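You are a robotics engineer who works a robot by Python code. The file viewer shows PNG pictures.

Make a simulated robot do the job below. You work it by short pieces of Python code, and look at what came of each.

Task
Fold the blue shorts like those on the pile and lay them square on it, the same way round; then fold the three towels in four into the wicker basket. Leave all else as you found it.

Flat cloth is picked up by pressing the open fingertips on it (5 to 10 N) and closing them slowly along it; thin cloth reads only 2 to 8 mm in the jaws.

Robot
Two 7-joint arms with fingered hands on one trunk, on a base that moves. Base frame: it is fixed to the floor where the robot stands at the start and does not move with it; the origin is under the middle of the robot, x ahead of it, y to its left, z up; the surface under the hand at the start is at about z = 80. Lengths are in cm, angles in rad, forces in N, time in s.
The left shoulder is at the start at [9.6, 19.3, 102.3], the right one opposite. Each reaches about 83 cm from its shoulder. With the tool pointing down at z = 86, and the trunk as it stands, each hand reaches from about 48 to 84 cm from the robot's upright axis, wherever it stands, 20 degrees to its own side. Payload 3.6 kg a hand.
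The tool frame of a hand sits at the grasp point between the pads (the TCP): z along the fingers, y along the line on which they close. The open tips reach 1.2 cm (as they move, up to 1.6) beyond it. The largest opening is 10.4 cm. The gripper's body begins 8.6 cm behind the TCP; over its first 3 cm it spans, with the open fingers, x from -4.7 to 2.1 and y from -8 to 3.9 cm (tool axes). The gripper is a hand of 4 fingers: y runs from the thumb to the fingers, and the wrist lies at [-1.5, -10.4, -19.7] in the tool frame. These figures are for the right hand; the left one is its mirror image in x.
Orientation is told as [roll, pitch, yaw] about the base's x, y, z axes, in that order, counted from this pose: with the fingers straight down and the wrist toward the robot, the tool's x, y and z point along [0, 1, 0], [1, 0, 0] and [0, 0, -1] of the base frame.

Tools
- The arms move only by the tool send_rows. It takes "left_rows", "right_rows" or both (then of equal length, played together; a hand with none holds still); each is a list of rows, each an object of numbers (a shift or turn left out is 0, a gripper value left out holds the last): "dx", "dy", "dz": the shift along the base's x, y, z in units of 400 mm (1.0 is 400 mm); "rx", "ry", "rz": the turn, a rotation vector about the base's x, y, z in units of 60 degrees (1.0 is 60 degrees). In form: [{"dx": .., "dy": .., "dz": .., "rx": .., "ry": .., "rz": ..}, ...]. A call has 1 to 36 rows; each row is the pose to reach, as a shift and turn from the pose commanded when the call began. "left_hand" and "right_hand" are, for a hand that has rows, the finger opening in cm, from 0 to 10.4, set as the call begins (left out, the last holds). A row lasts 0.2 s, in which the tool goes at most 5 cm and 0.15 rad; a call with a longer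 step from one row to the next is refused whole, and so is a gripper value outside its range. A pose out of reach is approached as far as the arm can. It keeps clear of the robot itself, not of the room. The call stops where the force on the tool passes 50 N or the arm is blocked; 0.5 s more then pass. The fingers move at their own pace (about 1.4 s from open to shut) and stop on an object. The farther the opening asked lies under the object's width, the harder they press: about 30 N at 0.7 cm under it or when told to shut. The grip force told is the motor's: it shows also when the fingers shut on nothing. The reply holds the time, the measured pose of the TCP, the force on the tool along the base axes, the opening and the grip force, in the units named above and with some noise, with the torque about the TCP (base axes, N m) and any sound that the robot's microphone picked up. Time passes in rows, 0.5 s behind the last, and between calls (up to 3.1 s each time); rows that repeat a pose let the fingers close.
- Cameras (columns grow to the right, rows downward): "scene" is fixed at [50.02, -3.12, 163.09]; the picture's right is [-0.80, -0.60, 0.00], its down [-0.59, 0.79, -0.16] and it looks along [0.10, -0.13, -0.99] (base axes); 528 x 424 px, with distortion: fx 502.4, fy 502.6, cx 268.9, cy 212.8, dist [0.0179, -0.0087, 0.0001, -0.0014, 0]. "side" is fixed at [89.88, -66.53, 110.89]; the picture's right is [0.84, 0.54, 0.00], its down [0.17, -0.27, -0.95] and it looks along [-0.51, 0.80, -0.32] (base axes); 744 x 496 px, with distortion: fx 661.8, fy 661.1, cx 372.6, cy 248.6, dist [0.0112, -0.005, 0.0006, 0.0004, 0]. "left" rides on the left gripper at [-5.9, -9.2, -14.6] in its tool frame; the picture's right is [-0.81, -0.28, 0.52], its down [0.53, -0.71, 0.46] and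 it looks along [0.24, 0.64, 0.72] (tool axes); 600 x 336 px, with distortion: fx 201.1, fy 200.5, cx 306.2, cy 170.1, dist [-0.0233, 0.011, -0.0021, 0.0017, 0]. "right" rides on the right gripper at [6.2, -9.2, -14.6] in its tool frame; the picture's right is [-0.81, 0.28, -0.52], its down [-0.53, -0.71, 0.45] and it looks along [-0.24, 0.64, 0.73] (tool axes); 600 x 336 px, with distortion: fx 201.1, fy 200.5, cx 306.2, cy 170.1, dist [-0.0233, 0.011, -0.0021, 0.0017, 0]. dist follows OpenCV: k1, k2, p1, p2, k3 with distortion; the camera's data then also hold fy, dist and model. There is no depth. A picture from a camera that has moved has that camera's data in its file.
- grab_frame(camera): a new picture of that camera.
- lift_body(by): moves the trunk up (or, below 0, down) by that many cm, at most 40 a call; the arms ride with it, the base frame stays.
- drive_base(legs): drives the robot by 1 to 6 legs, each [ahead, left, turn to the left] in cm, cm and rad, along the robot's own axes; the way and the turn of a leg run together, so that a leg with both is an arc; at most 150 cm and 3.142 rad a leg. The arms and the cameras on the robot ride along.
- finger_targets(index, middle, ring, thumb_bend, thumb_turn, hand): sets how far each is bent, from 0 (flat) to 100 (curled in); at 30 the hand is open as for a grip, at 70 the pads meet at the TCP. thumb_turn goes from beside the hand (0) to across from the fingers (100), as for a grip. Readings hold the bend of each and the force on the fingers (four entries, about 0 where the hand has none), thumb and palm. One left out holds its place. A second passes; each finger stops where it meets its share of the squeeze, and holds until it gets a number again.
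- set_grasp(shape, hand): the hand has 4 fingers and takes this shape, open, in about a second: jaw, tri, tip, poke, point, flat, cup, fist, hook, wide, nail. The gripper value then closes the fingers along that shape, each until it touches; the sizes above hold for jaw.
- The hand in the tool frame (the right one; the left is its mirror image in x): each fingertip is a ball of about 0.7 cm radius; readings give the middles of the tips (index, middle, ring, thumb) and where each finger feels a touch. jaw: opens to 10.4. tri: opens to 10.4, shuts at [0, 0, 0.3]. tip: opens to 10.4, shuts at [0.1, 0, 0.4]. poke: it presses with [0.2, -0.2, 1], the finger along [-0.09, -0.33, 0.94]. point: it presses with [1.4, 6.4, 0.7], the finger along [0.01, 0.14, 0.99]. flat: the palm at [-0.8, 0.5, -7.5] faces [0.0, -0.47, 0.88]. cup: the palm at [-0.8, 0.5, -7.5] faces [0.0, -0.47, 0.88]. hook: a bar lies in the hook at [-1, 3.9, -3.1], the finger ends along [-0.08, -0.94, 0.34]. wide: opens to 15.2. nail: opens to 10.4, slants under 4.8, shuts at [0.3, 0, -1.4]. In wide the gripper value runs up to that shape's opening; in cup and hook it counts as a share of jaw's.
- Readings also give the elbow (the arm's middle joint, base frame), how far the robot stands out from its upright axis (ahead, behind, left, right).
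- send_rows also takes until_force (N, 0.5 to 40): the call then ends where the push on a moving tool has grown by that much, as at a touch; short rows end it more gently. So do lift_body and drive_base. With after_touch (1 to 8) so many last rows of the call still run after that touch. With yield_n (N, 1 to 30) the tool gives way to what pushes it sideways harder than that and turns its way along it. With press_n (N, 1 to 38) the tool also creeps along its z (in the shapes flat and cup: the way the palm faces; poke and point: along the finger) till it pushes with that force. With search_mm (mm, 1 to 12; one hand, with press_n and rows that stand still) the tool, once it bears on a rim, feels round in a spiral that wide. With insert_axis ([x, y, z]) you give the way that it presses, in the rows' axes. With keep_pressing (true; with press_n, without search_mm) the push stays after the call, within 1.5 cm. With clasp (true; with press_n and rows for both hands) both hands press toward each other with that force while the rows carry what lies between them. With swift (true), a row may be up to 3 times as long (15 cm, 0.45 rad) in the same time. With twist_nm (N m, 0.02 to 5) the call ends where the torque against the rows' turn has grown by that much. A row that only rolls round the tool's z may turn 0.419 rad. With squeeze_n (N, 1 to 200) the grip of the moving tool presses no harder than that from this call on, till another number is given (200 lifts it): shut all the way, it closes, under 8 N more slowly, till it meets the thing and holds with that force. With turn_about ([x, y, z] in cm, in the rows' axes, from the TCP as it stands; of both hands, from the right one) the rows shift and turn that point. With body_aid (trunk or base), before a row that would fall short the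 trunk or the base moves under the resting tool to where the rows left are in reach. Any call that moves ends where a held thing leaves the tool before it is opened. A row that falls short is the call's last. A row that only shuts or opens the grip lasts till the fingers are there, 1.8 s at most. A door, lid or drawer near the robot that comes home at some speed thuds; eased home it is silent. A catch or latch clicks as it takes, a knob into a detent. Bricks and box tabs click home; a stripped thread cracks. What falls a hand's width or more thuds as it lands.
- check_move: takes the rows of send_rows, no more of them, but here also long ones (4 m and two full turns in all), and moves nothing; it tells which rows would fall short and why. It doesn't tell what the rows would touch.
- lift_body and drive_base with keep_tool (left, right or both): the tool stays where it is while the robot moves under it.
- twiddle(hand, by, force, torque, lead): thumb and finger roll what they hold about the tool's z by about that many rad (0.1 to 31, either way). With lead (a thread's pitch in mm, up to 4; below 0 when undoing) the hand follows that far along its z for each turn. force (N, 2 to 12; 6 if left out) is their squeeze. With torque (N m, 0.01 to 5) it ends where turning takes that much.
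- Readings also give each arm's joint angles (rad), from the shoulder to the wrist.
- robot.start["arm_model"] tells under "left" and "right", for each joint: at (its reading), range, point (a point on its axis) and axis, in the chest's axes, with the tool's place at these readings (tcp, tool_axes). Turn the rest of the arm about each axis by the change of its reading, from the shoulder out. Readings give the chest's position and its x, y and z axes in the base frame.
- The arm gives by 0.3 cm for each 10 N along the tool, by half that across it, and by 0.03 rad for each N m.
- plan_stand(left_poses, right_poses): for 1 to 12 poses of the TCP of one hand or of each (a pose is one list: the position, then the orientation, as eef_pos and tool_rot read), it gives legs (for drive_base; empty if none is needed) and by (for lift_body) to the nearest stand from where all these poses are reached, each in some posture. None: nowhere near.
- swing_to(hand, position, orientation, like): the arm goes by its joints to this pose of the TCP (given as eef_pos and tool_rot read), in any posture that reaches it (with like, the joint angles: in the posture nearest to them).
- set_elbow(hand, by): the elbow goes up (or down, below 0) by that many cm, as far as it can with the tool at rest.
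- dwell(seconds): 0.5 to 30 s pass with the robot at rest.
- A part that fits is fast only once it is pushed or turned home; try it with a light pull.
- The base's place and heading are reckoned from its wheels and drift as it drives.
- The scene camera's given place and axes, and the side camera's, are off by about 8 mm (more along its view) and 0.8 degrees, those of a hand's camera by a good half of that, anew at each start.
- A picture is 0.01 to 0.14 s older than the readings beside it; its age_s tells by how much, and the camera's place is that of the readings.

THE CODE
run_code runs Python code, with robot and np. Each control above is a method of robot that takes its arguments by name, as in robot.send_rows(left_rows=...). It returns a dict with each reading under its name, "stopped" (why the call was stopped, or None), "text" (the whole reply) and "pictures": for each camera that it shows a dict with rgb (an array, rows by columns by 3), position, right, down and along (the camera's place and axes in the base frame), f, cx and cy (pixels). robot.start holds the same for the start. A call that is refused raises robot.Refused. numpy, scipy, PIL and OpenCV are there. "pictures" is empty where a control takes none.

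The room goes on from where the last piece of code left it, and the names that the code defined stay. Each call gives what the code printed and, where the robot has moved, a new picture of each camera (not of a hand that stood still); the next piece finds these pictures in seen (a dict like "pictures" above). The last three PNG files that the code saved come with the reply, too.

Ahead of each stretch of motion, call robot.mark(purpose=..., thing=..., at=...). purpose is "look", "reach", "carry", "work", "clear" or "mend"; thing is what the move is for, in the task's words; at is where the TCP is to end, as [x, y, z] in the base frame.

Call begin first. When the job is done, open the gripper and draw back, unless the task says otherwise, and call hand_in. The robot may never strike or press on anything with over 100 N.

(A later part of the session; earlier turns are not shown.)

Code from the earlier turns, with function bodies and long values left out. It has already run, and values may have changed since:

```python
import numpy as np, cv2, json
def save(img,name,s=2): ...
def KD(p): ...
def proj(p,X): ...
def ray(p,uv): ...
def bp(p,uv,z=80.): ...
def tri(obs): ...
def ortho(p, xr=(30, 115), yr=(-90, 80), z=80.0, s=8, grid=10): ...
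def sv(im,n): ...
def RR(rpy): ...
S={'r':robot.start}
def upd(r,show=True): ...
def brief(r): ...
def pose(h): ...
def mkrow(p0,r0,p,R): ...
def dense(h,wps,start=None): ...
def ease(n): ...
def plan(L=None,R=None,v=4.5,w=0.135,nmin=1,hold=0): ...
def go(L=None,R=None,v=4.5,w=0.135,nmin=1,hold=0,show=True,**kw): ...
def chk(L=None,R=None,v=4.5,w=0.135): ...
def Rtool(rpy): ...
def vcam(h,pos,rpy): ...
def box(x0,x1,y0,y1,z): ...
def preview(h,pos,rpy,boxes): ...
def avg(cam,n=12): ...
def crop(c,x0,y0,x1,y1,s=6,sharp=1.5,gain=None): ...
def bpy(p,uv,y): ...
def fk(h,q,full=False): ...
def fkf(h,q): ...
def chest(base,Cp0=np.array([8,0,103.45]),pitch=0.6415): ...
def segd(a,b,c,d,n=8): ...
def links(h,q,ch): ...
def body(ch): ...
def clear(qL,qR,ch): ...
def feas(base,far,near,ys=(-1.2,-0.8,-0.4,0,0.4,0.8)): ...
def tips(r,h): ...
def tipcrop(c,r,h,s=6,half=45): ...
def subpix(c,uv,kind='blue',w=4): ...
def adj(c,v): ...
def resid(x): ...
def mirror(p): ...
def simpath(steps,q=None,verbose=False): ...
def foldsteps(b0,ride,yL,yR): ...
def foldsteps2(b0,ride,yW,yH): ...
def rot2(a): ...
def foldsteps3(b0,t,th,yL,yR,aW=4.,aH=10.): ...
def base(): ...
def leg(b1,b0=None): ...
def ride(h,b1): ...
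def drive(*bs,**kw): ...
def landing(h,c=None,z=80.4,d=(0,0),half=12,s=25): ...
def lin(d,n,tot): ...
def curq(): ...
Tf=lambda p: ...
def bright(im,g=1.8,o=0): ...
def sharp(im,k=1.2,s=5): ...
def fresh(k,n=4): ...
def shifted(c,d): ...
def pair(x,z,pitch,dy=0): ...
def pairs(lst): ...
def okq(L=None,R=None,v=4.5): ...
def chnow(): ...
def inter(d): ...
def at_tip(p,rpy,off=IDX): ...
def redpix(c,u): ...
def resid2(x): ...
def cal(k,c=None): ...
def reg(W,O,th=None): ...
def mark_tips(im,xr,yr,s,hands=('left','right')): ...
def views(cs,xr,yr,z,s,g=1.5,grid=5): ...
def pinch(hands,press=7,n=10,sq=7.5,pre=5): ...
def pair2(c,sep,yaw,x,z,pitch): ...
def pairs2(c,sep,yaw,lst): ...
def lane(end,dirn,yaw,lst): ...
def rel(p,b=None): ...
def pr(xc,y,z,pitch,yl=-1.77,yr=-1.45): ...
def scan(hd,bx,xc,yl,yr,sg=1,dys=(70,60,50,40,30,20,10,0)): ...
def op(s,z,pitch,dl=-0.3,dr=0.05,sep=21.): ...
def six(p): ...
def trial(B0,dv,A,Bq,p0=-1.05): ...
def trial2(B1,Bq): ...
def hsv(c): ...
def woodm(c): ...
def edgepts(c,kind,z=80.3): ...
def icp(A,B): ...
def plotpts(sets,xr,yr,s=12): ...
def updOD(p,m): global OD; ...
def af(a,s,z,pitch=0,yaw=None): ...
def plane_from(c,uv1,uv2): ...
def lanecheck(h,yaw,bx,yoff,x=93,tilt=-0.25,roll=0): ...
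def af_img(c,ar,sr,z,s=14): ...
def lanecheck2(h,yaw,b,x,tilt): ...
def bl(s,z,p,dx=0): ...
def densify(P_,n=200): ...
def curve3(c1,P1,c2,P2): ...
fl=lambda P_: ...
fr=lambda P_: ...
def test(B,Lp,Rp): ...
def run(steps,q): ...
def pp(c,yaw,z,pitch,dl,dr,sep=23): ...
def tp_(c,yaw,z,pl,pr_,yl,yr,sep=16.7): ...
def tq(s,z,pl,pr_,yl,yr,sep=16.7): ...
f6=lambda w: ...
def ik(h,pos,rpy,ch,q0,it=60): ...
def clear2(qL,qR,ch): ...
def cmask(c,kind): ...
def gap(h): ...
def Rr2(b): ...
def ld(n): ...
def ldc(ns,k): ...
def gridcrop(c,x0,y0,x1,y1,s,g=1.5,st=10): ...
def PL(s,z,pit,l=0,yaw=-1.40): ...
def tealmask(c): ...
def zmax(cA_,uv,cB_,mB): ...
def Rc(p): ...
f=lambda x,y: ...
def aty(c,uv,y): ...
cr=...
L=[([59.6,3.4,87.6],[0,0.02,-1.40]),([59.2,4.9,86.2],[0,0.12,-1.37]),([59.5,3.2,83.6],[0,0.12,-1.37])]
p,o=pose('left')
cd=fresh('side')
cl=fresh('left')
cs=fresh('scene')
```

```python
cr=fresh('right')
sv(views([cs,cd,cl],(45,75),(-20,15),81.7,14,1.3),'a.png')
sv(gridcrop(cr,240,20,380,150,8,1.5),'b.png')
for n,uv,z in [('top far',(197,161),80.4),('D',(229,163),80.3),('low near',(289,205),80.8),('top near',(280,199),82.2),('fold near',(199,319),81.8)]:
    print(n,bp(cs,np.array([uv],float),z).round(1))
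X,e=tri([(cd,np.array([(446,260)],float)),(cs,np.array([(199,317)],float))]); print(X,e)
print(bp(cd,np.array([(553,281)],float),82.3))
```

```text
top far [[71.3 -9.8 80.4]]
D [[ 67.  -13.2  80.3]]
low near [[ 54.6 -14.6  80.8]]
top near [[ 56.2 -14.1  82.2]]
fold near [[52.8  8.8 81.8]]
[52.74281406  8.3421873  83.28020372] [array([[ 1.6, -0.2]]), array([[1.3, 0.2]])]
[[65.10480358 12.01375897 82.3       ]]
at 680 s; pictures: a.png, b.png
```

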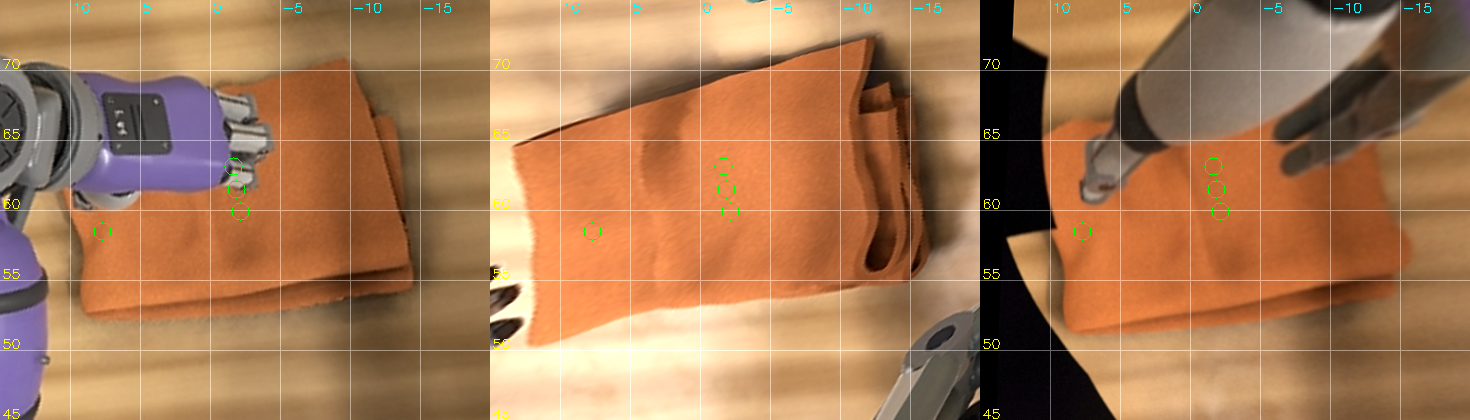

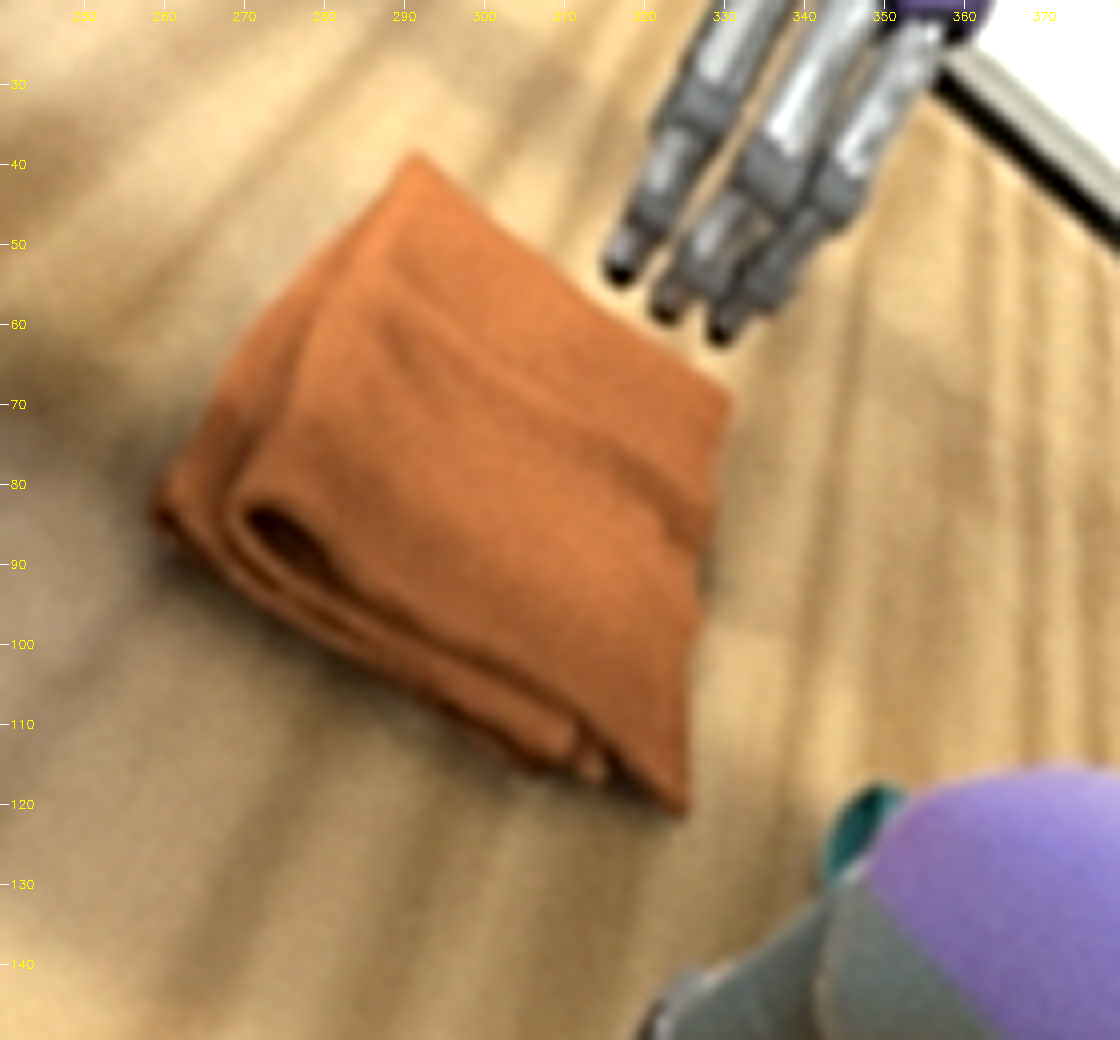

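```python
b0=base()
Lp=[56,22,99,0,-0.1,-0.8]
def r6(p6,b_from,b_to):
    p=np.array(b_to[:2])+rot2(b_to[2]-b_from[2])@(np.array(p6[:2])-np.array(b_from[:2])); return [*p,p6[2],p6[3],p6[4],p6[5]+b_to[2]-b_from[2]]
for BB in [(32,-70,0.16),(33,-62,0.1),(33,-55,0.0),(33,-76,0.25)]:
    print(BB)
    Rh=[62,-8,109,0,-0.45,1.74]
    steps=[(b0,[58,12,95,0,0,-1.1],[64,-25,90,0,0,1.7]),(b0,Lp,[60.3,-6.6,83,0,0,1.74]),(b0,Lp,Rh),(BB,r6(Lp,b0,BB),r6(Rh,b0,BB)),
     (BB,[82,-28,102,0,-0.15,-0.7],[96.5,-53,108,0,-0.45,1.70]),(BB,[84,-32,102,0,-0.15,-0.7],[97,-57,95,0,-0.3,1.70]),(BB,[86,-36,102,0,-0.15,-0.7],[98.5,-68,83.5,0,0.1,1.70])]
    run(steps,curq())
```

```text
(32, -70, 0.16)
[ 14.8 -37.4   0.2] [58 12 95] [0. 0.] [26.5 16.2] [[30.0, 13.0, 102.0], [58.0, -62.0, 105.0]] [ 2.1  1.2 -0.9  1.2  2.  -1.8 -1.1] [ 2.3  0.5 -1.4  1.7  1.9 -1.1 -0.4]
[ 14.8 -37.4   0.2] [56 22 99] [0. 0.] [22.7 14.1] [[30.0, 13.0, 105.0], [57.0, -45.0, 102.0]] [ 2.3  1.2 -0.9  0.8  1.8 -1.9 -1.2] [ 2.2 -0.1 -1.5  1.2  1.8 -1.  -0.3]
[ 14.8 -37.4   0.2] [56 22 99] [0. 0.] [24.1 11.9] [[30.0, 13.0, 105.0], [58.0, -50.0, 109.0]] [ 2.3  1.2 -0.9  0.8  1.8 -1.9 -1.2] [ 2.4  0.1 -1.1  1.2  2.  -1.  -0.4]
[ 32.  -70.    0.2] [ 74. -11.  99.] [0. 0.] [24.1 11.9] [[48.0, -20.0, 105.0], [75.0, -83.0, 109.0]] [ 2.3  1.2 -0.9  0.8  1.8 -1.9 -1.2] [ 2.4  0.1 -1.1  1.2  2.  -1.  -0.4]
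[ 32.  -70.    0.2] [ 82 -28 102] [0.  0.8] [21.3  9.7] [[49.0, -20.0, 103.0], [73.0, -79.0, 112.0]] [ 2.2  1.1 -0.9  1.4  1.9 -1.5 -0.5] [ 2.5 -0.  -1.   0.2  2.1 -1.5 -1.1]
[ 32.  -70.    0.2] [ 84 -32 102] [0. 0.] [21.  18.4] [[51.0, -21.0, 103.0], [76.0, -86.0, 104.0]] [ 2.2  1.1 -0.9  1.5  1.8 -1.5 -0.4] [ 2.2  0.2 -1.1  0.7  2.  -1.4 -1.1]
[ 32.  -70.    0.2] [ 86 -36 102] [0. 0.] [26.5 21.9] [[53.0, -22.0, 103.0], [76.0, -90.0, 101.0]] [ 2.2  1.  -0.9  1.5  1.8 -1.4 -0.3] [ 2.2  0.3 -1.3  0.8  1.9 -1.4 -1.1]
(33, -62, 0.1)
[ 14.8 -37.4   0.2] [58 12 95] [0. 0.] [26.5 16.2] [[30.0, 13.0, 102.0], [58.0, -62.0, 105.0]] [ 2.1  1.2 -0.9  1.2  2.  -1.8 -1.1] [ 2.3  0.5 -1.4  1.7  1.9 -1.1 -0.4]
[ 14.8 -37.4   0.2] [56 22 99] [0. 0.] [22.7 14.1] [[30.0, 13.0, 105.0], [57.0, -45.0, 102.0]] [ 2.3  1.2 -0.9  0.8  1.8 -1.9 -1.2] [ 2.2 -0.1 -1.5  1.2  1.8 -1.  -0.3]
[ 14.8 -37.4   0.2] [56 22 99] [0. 0.] [24.1 11.9] [[30.0, 13.0, 105.0], [58.0, -50.0, 109.0]] [ 2.3  1.2 -0.9  0.8  1.8 -1.9 -1.2] [ 2.4  0.1 -1.1  1.2  2.  -1.  -0.4]
[ 33.  -62.    0.1] [78. -5. 99.] [0. 0.] [24.1 11.9] [[52.0, -13.0, 105.0], [75.0, -77.0, 109.0]] [ 2.3  1.2 -0.9  0.8  1.8 -1.9 -1.2] [ 2.4  0.1 -1.1  1.2  2.  -1.  -0.4]
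[ 33.  -62.    0.1] [ 82 -28 102] [0. 0.] [21.5 14.2] [[50.0, -12.0, 103.0], [75.0, -79.0, 110.0]] [ 2.1  1.2 -0.9  1.7  1.9 -1.4 -0.2] [ 2.4  0.1 -1.   0.5  2.2 -1.5 -1.1]
[ 33.  -62.    0.1] [ 84 -32 102] [0. 0.] [21.  21.4] [[53.0, -13.0, 103.0], [75.0, -85.0, 103.0]] [ 2.1  1.1 -0.9  1.7  1.8 -1.4 -0.1] [ 2.2  0.3 -1.1  0.8  2.1 -1.4 -1.1]
[ 33.  -62.    0.1] [ 86 -36 102] [0. 0.] [26.5 21.6] [[56.0, -15.0, 103.0], [75.0, -88.0, 101.0]] [ 2.2  1.  -0.9  1.7  1.7 -1.4 -0.1] [ 2.1  0.4 -1.3  0.9  1.9 -1.5 -1.2]
(33, -55, 0.0)
[ 14.8 -37.4   0.2] [58 12 95] [0. 0.] [26.5 16.2] [[30.0, 13.0, 102.0], [58.0, -62.0, 105.0]] [ 2.1  1.2 -0.9  1.2  2.  -1.8 -1.1] [ 2.3  0.5 -1.4  1.7  1.9 -1.1 -0.4]
[ 14.8 -37.4   0.2] [56 22 99] [0. 0.] [22.7 14.1] [[30.0, 13.0, 105.0], [57.0, -45.0, 102.0]] [ 2.3  1.2 -0.9  0.8  1.8 -1.9 -1.2] [ 2.2 -0.1 -1.5  1.2  1.8 -1.  -0.3]
[ 14.8 -37.4   0.2] [56 22 99] [0. 0.] [24.1 11.9] [[30.0, 13.0, 105.0], [58.0, -50.0, 109.0]] [ 2.3  1.2 -0.9  0.8  1.8 -1.9 -1.2] [ 2.4  0.1 -1.1  1.2  2.  -1.  -0.4]
[ 33. -55.   0.] [83. -3. 99.] [0. 0.] [24.1 11.9] [[57.0, -8.0, 105.0], [73.0, -74.0, 109.0]] [ 2.3  1.2 -0.9  0.8  1.8 -1.9 -1.2] [ 2.4  0.1 -1.1  1.2  2.  -1.  -0.4]
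[ 33. -55.   0.] [ 82 -28 102] [0.  0.5] [21.3 11.1] [[53.0, -6.0, 103.0], [72.0, -72.0, 112.0]] [ 2.1  1.3 -0.8  1.9  1.8 -1.4 -0. ] [ 2.5  0.  -1.   0.2  2.2 -1.7 -1.2]
[ 33. -55.   0.] [ 84 -32 102] [0. 0.] [21.  19.5] [[56.0, -8.0, 103.0], [73.0, -80.0, 104.0]] [ 2.1  1.2 -0.9  1.9  1.7 -1.4  0.1] [ 2.2  0.3 -1.1  0.7  2.1 -1.6 -1.2]
[ 33. -55.   0.] [ 86 -36 102] [0. 0.] [26.5 17.7] [[60.0, -10.0, 103.0], [73.0, -82.0, 101.0]] [ 2.2  1.1 -0.9  1.9  1.6 -1.4  0.2] [ 2.2  0.3 -1.3  0.7  1.9 -1.6 -1.4]
(33, -76, 0.25)
[ 14.8 -37.4   0.2] [58 12 95] [0. 0.] [26.5 16.2] [[30.0, 13.0, 102.0], [58.0, -62.0, 105.0]] [ 2.1  1.2 -0.9  1.2  2.  -1.8 -1.1] [ 2.3  0.5 -1.4  1.7  1.9 -1.1 -0.4]
[ 14.8 -37.4   0.2] [56 22 99] [0. 0.] [22.7 14.1] [[30.0, 13.0, 105.0], [57.0, -45.0, 102.0]] [ 2.3  1.2 -0.9  0.8  1.8 -1.9 -1.2] [ 2.2 -0.1 -1.5  1.2  1.8 -1.  -0.3]
[ 14.8 -37.4   0.2] [56 22 99] [0. 0.] [24.1 11.9] [[30.0, 13.0, 105.0], [58.0, -50.0, 109.0]] [ 2.3  1.2 -0.9  0.8  1.8 -1.9 -1.2] [ 2.4  0.1 -1.1  1.2  2.  -1.  -0.4]
[ 33.  -76.    0.2] [ 69. -13.  99.] [0. 0.] [24.1 11.9] [[44.0, -24.0, 105.0], [77.0, -85.0, 109.0]] [ 2.3  1.2 -0.9  0.8  1.8 -1.9 -1.2] [ 2.4  0.1 -1.1  1.2  2.  -1.  -0.4]
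[ 33.  -76.    0.2] [ 82 -28 102] [0.  0.2] [21.5  9.5] [[50.0, -26.0, 104.0], [75.0, -81.0, 112.0]] [ 2.2  1.  -0.9  1.1  1.8 -1.6 -0.7] [ 2.5 -0.  -1.   0.2  2.1 -1.4 -1.1]
[ 33.  -76.    0.2] [ 84 -32 102] [0. 0.] [21.  19.6] [[51.0, -27.0, 104.0], [78.0, -89.0, 103.0]] [ 2.2  0.9 -0.9  1.2  1.8 -1.6 -0.6] [ 2.2  0.2 -1.1  0.8  2.  -1.3 -0.9]
[ 33.  -76.    0.2] [ 86 -36 102] [0. 0.] [26.5 23. ] [[53.0, -28.0, 104.0], [78.0, -94.0, 101.0]] [ 2.2  0.9 -0.9  1.3  1.8 -1.5 -0.5] [ 2.1  0.4 -1.3  0.9  1.8 -1.4 -1. ]
at 680 s; pictures: none, as the robot has not moved
```

```python
L=[([59.5,8,93],[0,-0.02,-1.15]),([61,17,99],[0,-0.1,-0.5])]
R=[([64.5,-26,90],[0,-0.02,1.68]),([60.8,-9,88],[0,0,1.74])]
run([(base(),L[0][0]+L[0][1],R[0][0]+R[0][1]),(base(),L[1][0]+L[1][1],R[1][0]+R[1][1])],curq())
print(okq(L,R))
if okq(L,R).startswith('every'):
    robot.mark(purpose='reach',thing='orange towel',at=[60.3,-6.6,83])
    go(L,R,right_hand=7.2,left_hand=7.2)
    cr=fresh('right'); cl=fresh('left'); cd=fresh('side')
    sv(views([cr,cl,cd],(45,75),(-20,15),81.8,14,1.3),'a.png')
```

```text
[ 14.8 -37.4   0.2] [60.  8. 93.] [0. 0.] [26.5 16.6] [[30.0, 13.0, 101.0], [57.0, -63.0, 104.0]] [ 2.   1.2 -0.9  1.3  2.  -1.7 -1.1] [ 2.3  0.5 -1.4  1.7  1.9 -1.1 -0.4]
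[ 14.8 -37.4   0.2] [61 17 99] [0. 0.] [19.1 13.1] [[28.0, 14.0, 103.0], [58.0, -47.0, 105.0]] [ 2.1  1.3 -0.9  1.2  1.8 -1.6 -0.7] [ 2.3  0.  -1.5  1.3  1.8 -1.1 -0.3]
every row is in reach
t 682.6 stopped: None base [14.78, -37.36, 0.166]
  left [61.05, 17.0, 98.95] [-0.005, -0.1, -0.499] F [-0.2, -0.2, -0.6] w 7.06 gf 0.0 ff [0.1, 0.0, 0.0, 0.0, 0.0, 0.0] elb [28.1, 13.8, 103.3]
  right [60.78, -8.99, 87.98] [-0.005, 0.004, 1.735] F [0.5, 0.3, -1.8] w 6.98 gf 0.1 ff [0.1, 0.0, 0.0, 0.1, 0.1, 0.1] elb [57.4, -47.0, 104.19]
  >> left joints allow a turn about the tool's z of: [0.698, -3.142] | right joints allow a turn about the tool's z of: [1.92, -0.698] | stops so far: 1
at 683 s; pictures: scene, right, left, side, a.png
```

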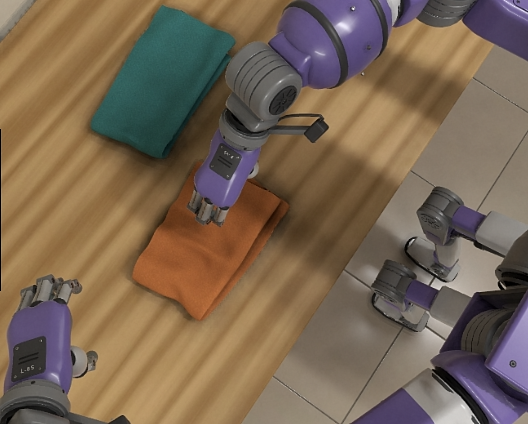

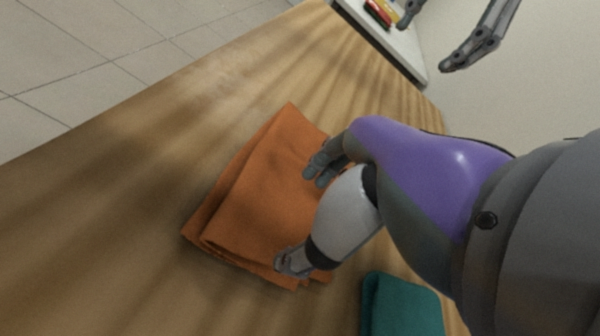

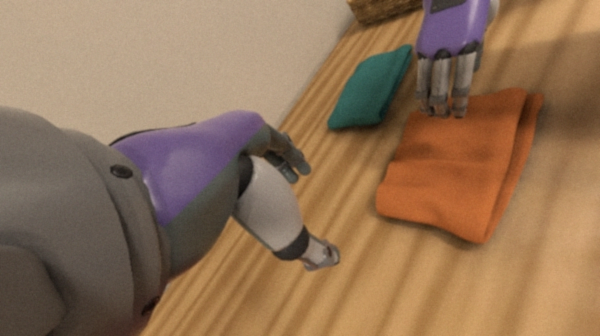

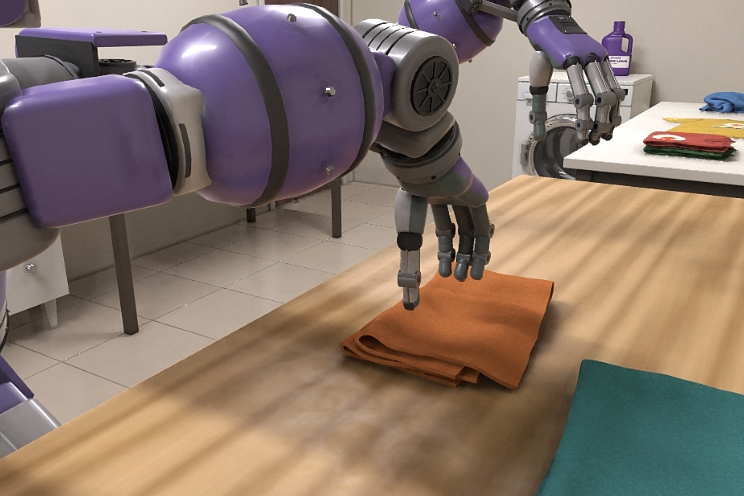

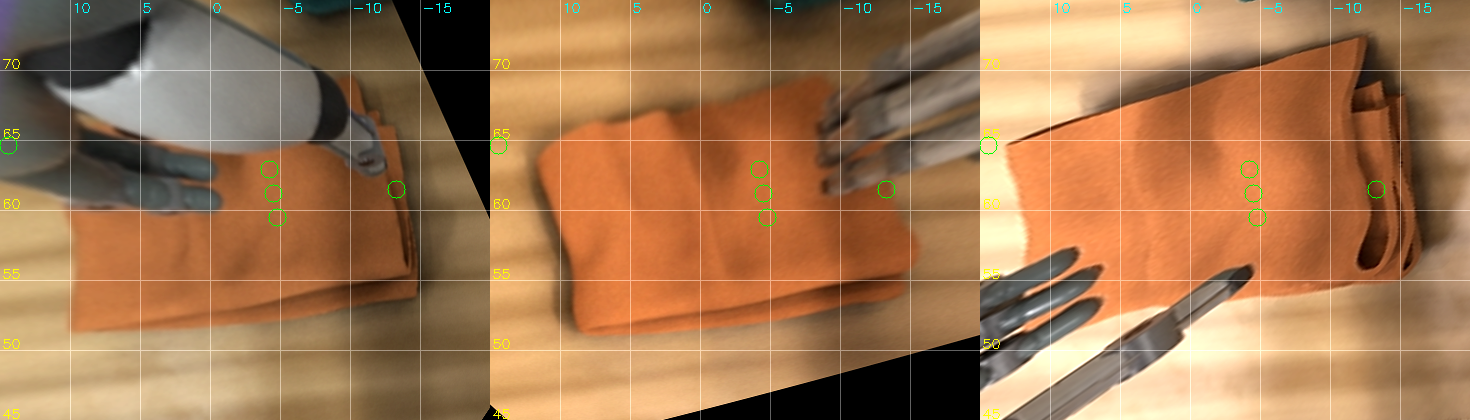

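```python
go(None,[([59.6,-6.8,83.4],[0,0,1.74])])
r=pinch(['right'],press=6,pre=3,n=8)
print(gap('right'))
p,o=pose('right')
go(None,[(p+[0,0,.3],o)],nmin=2,right_hand=0,squeeze_n=24); print(gap('right'))
cd=fresh('side'); sv(gridcrop(cd,340,230,580,420,5,1.4),'a.png')
cl=fresh('left'); sv(gridcrop(cl,350,60,570,260,5,1.5),'b.png')
```

```text
t 683.3 stopped: None base [14.78, -37.36, 0.166]
  left [61.06, 17.01, 98.93] [-0.005, -0.098, -0.501] F [-0.2, -0.1, -0.4] w 7.06 gf 0.1 ff [0.0, 0.0, 0.1, 0.1, 0.1, 0.0] elb [28.1, 13.8, 103.3]
  right [59.68, -6.79, 83.36] [0.0, -0.003, 1.744] F [0.2, 0.2, -2.0] w 6.98 gf 0.0 ff [0.0, 0.0, 0.0, 0.0, 0.1, 0.0] elb [56.9, -45.2, 102.1]
  >> right joints allow a turn about the tool's z of: [1.571, -0.698] | stops so far: 1
pressed [('right', [59.63, -6.77, 82.6], [0.9, -0.1, 1.1])]
widths [1.3]
t 688.5 stopped: None base [14.78, -37.36, 0.166]
  left [61.03, 16.97, 98.98] [-0.005, -0.1, -0.501] F [0.2, -0.1, -0.4] w 7.06 gf 0.2 ff [0.0, 0.0, 0.1, 0.1, 0.0, 0.0] elb [28.1, 13.8, 103.3]
  right [59.69, -6.72, 82.56] [-0.005, -0.005, 1.744] F [2.0, 0.9, 7.9] w 0.25 gf 20.2 ff [0.1, 0.0, 0.0, 0.1, 0.0, 0.0] elb [56.9, -45.1, 101.5]
  >> right joints allow a turn about the tool's z of: [1.571, -0.698] | stops so far: 1
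3.01
t 689.1 stopped: None base [14.77, -37.36, 0.166]
  left [61.01, 16.98, 98.97] [-0.005, -0.1, -0.501] F [0.3, -0.1, -0.3] w 7.06 gf 0.1 ff [0.1, 0.0, 0.0, 0.1, 0.1, 0.0] elb [28.1, 13.8, 103.3]
  right [59.58, -6.75, 82.68] [-0.004, -0.003, 1.745] F [0.3, 0.8, 3.6] w 0.0 gf 23.5 ff [0.1, 0.0, 0.0, 0.0, 0.0, 0.0] elb [56.9, -45.2, 101.6]
  >> right joints allow a turn about the tool's z of: [1.571, -0.698] | stops so far: 1
2.75
at 689 s; pictures: scene, right, side, a.png, b.png
```

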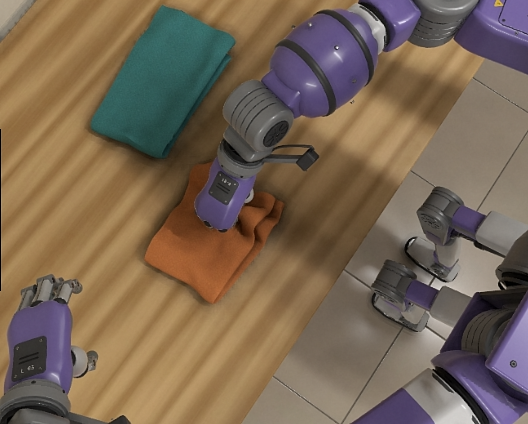

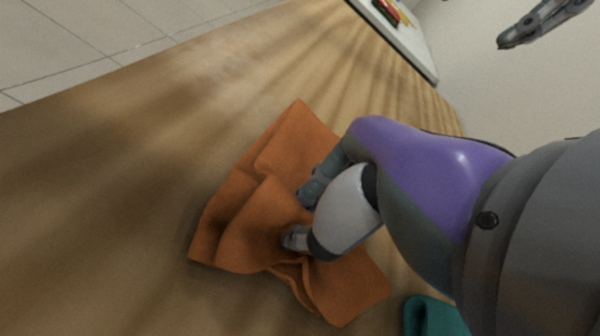

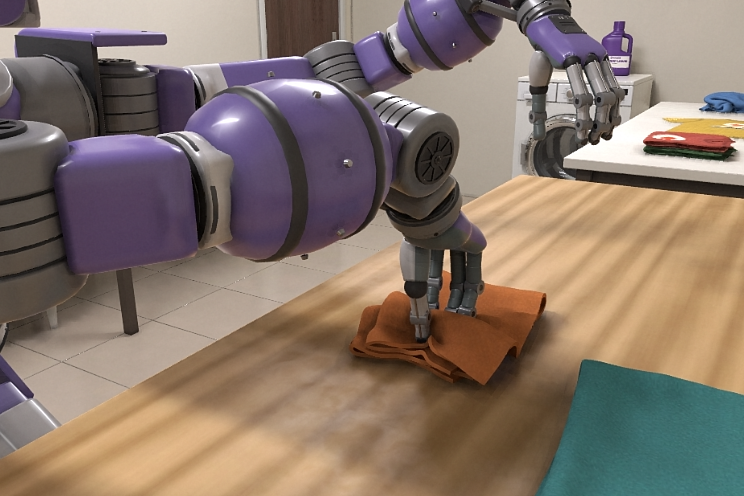

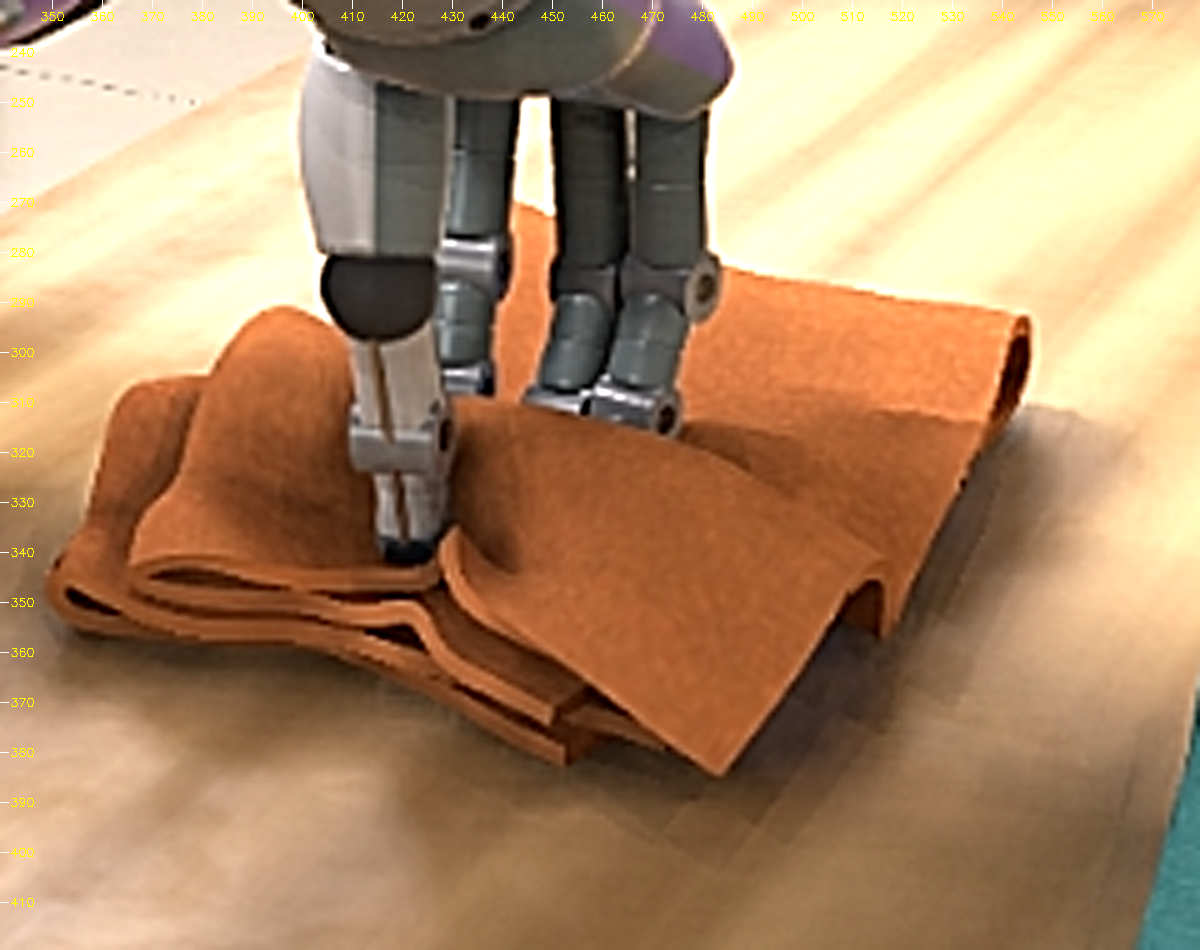

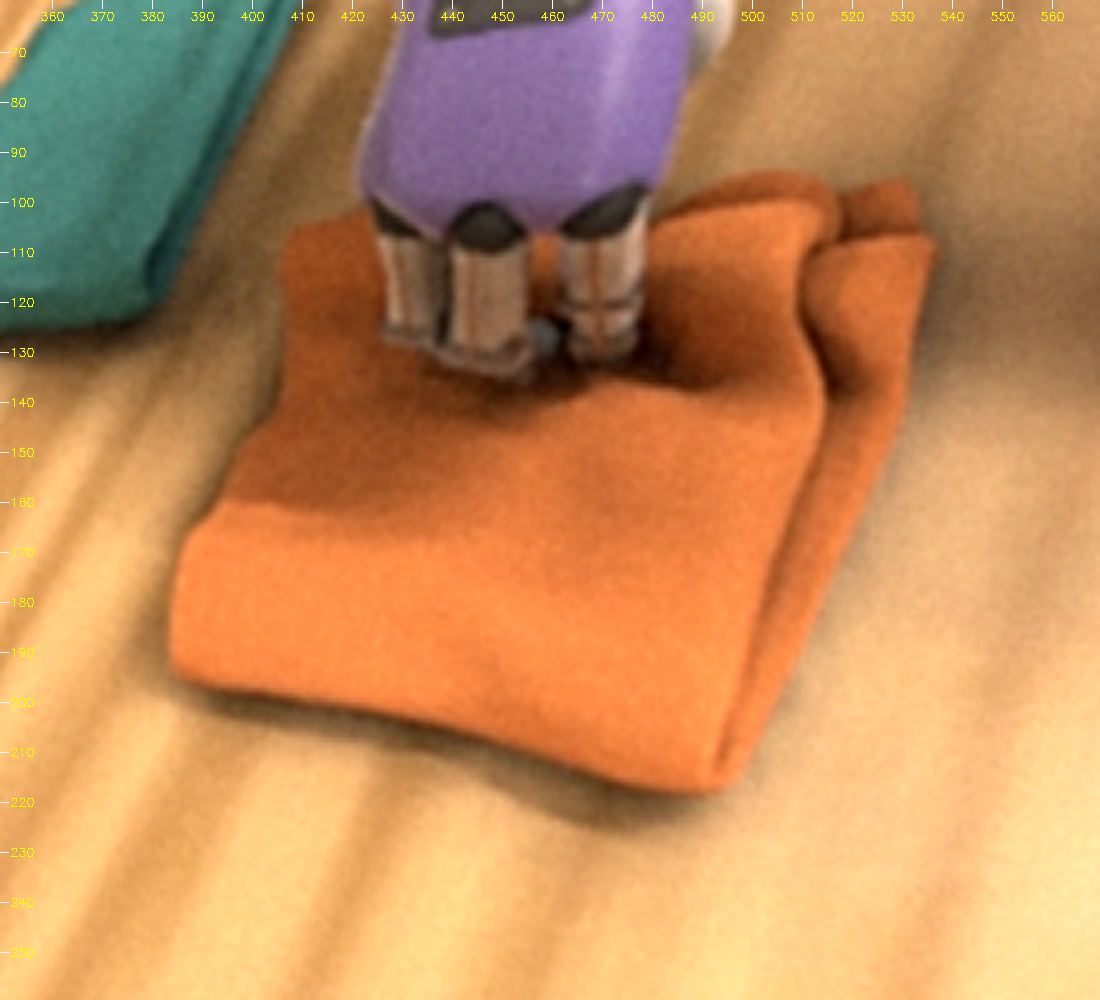

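```python
robot.mark(purpose='carry',thing='orange towel',at=[59.3,-5,89])
go(None,[([59.5,-6.3,85],[0,-0.03,1.74]),([59.3,-5,89],[0,-0.12,1.74])],v=1.5); print(gap('right'))
cd=fresh('side'); sv(gridcrop(cd,340,200,580,400,5,1.4),'a.png')
cl=fresh('left'); sv(gridcrop(cl,350,40,570,240,5,1.5),'b.png')
```

```text
t 691.2 stopped: None base [14.78, -37.36, 0.166]
  left [61.07, 16.99, 98.94] [-0.005, -0.1, -0.501] F [0.1, -0.1, -0.2] w 7.06 gf 0.0 ff [0.1, 0.0, 0.1, 0.0, 0.0, 0.1] elb [28.1, 13.8, 103.3]
  right [59.41, -5.07, 88.8] [0.009, -0.12, 1.738] F [0.2, 0.0, -2.6] w 0.0 gf 24.4 ff [0.0, 0.0, 0.0, 0.1, 0.1, 0.0] elb [57.0, -45.5, 104.2]
  >> right joints allow a turn about the tool's z of: [1.745, -0.698] | stops so far: 1
2.62
at 692 s; pictures: scene, right, side, a.png, b.png
```

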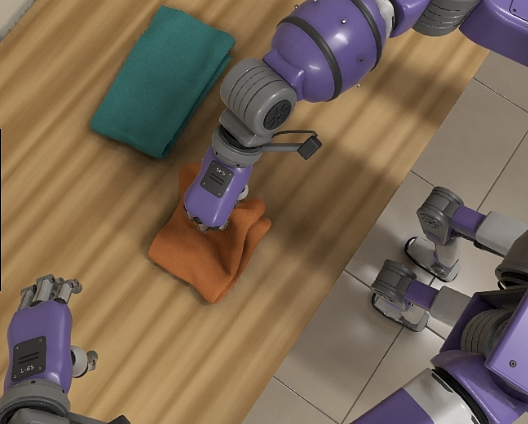

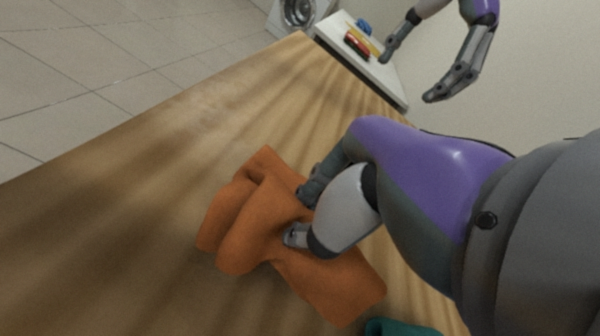

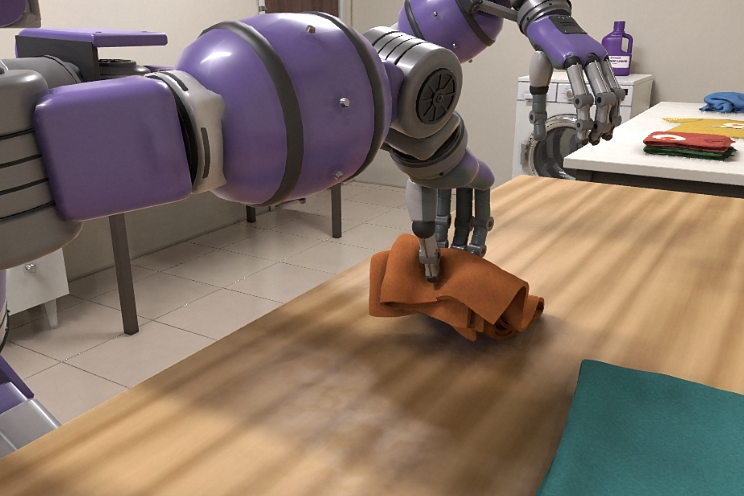

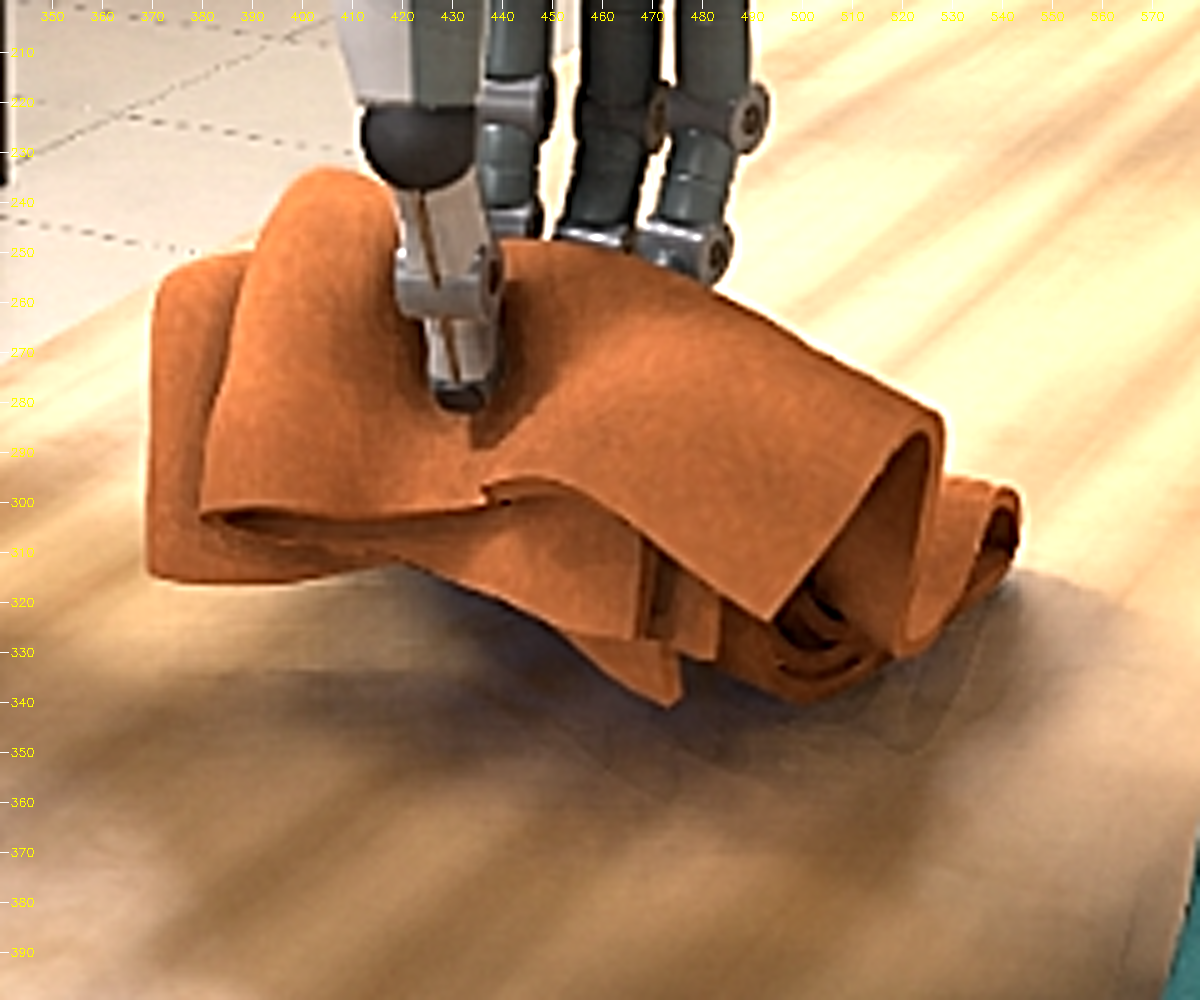

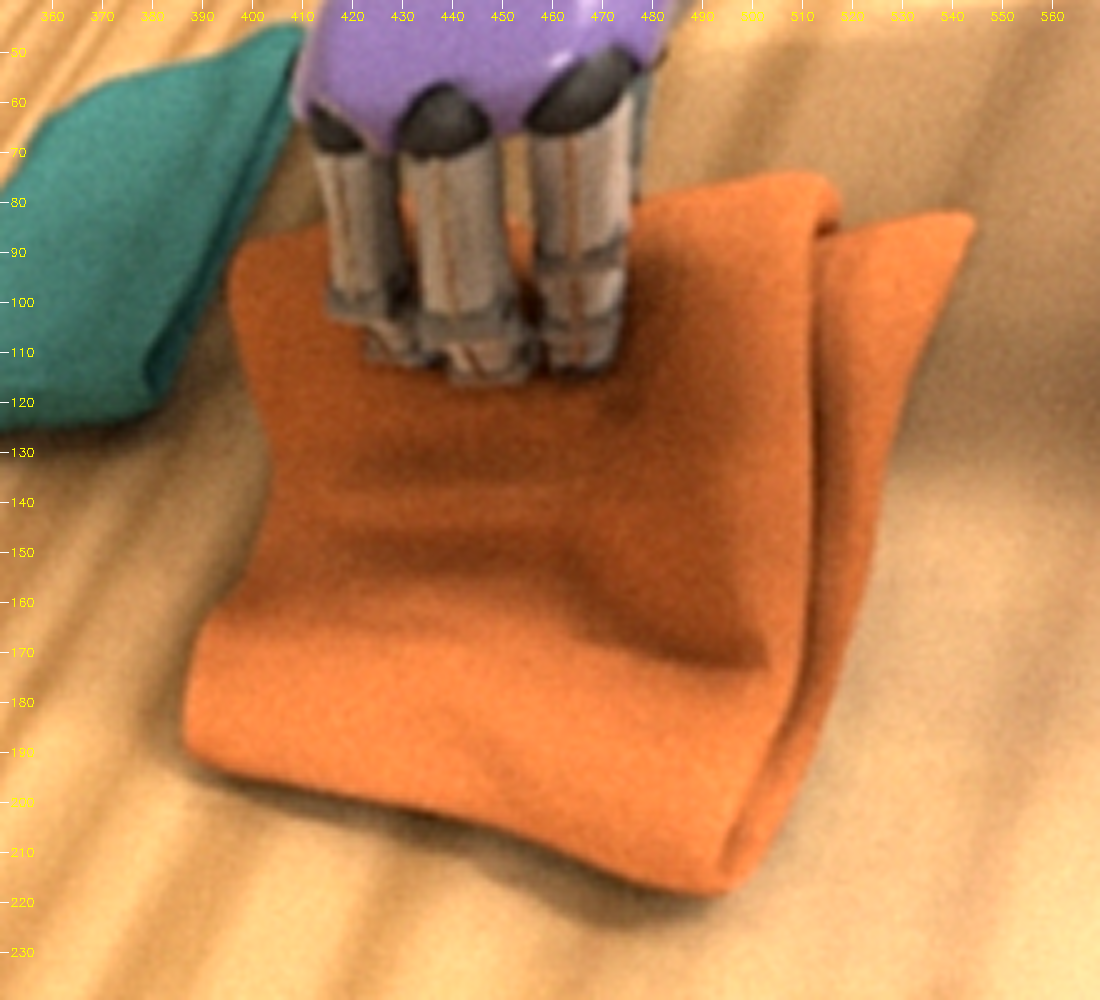

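```python
robot.mark(purpose='carry',thing='orange towel',at=[61,-6,108])
R=[([59.2,-3.5,95],[0,-0.22,1.74]),([61,-6,108],[0,-0.40,1.74])]
print(okq(None,R))
if okq(None,R).startswith('every'):
    go(None,R,v=2.5); print(gap('right'))
    robot.grab_frame(camera='side')
    cd=fresh('side'); sv(gridcrop(cd,340,40,580,300,4,1.5),'a.png')
    cl=fresh('left'); sv(gridcrop(cl,300,0,600,240,4,1.5),'b.png')
```

```text
every row is in reach
t 694.0 stopped: None base [14.78, -37.36, 0.166]
  left [61.06, 17.01, 98.95] [-0.005, -0.1, -0.501] F [0.2, 0.1, -0.5] w 7.06 gf 0.1 ff [0.1, 0.1, 0.0, 0.0, 0.0, 0.0] elb [28.1, 13.8, 103.3]
  right [60.96, -6.02, 107.98] [0.0, -0.398, 1.742] F [-0.2, -0.8, -3.1] w 0.0 gf 24.2 ff [0.1, 0.0, 0.1, 0.0, 0.1, 0.0] elb [56.2, -48.2, 111.6]
  >> right joints allow a turn about the tool's z of: [1.222, -0.524] | stops so far: 1
2.74
at 695 s; pictures: scene, right, side, a.png, b.png
```

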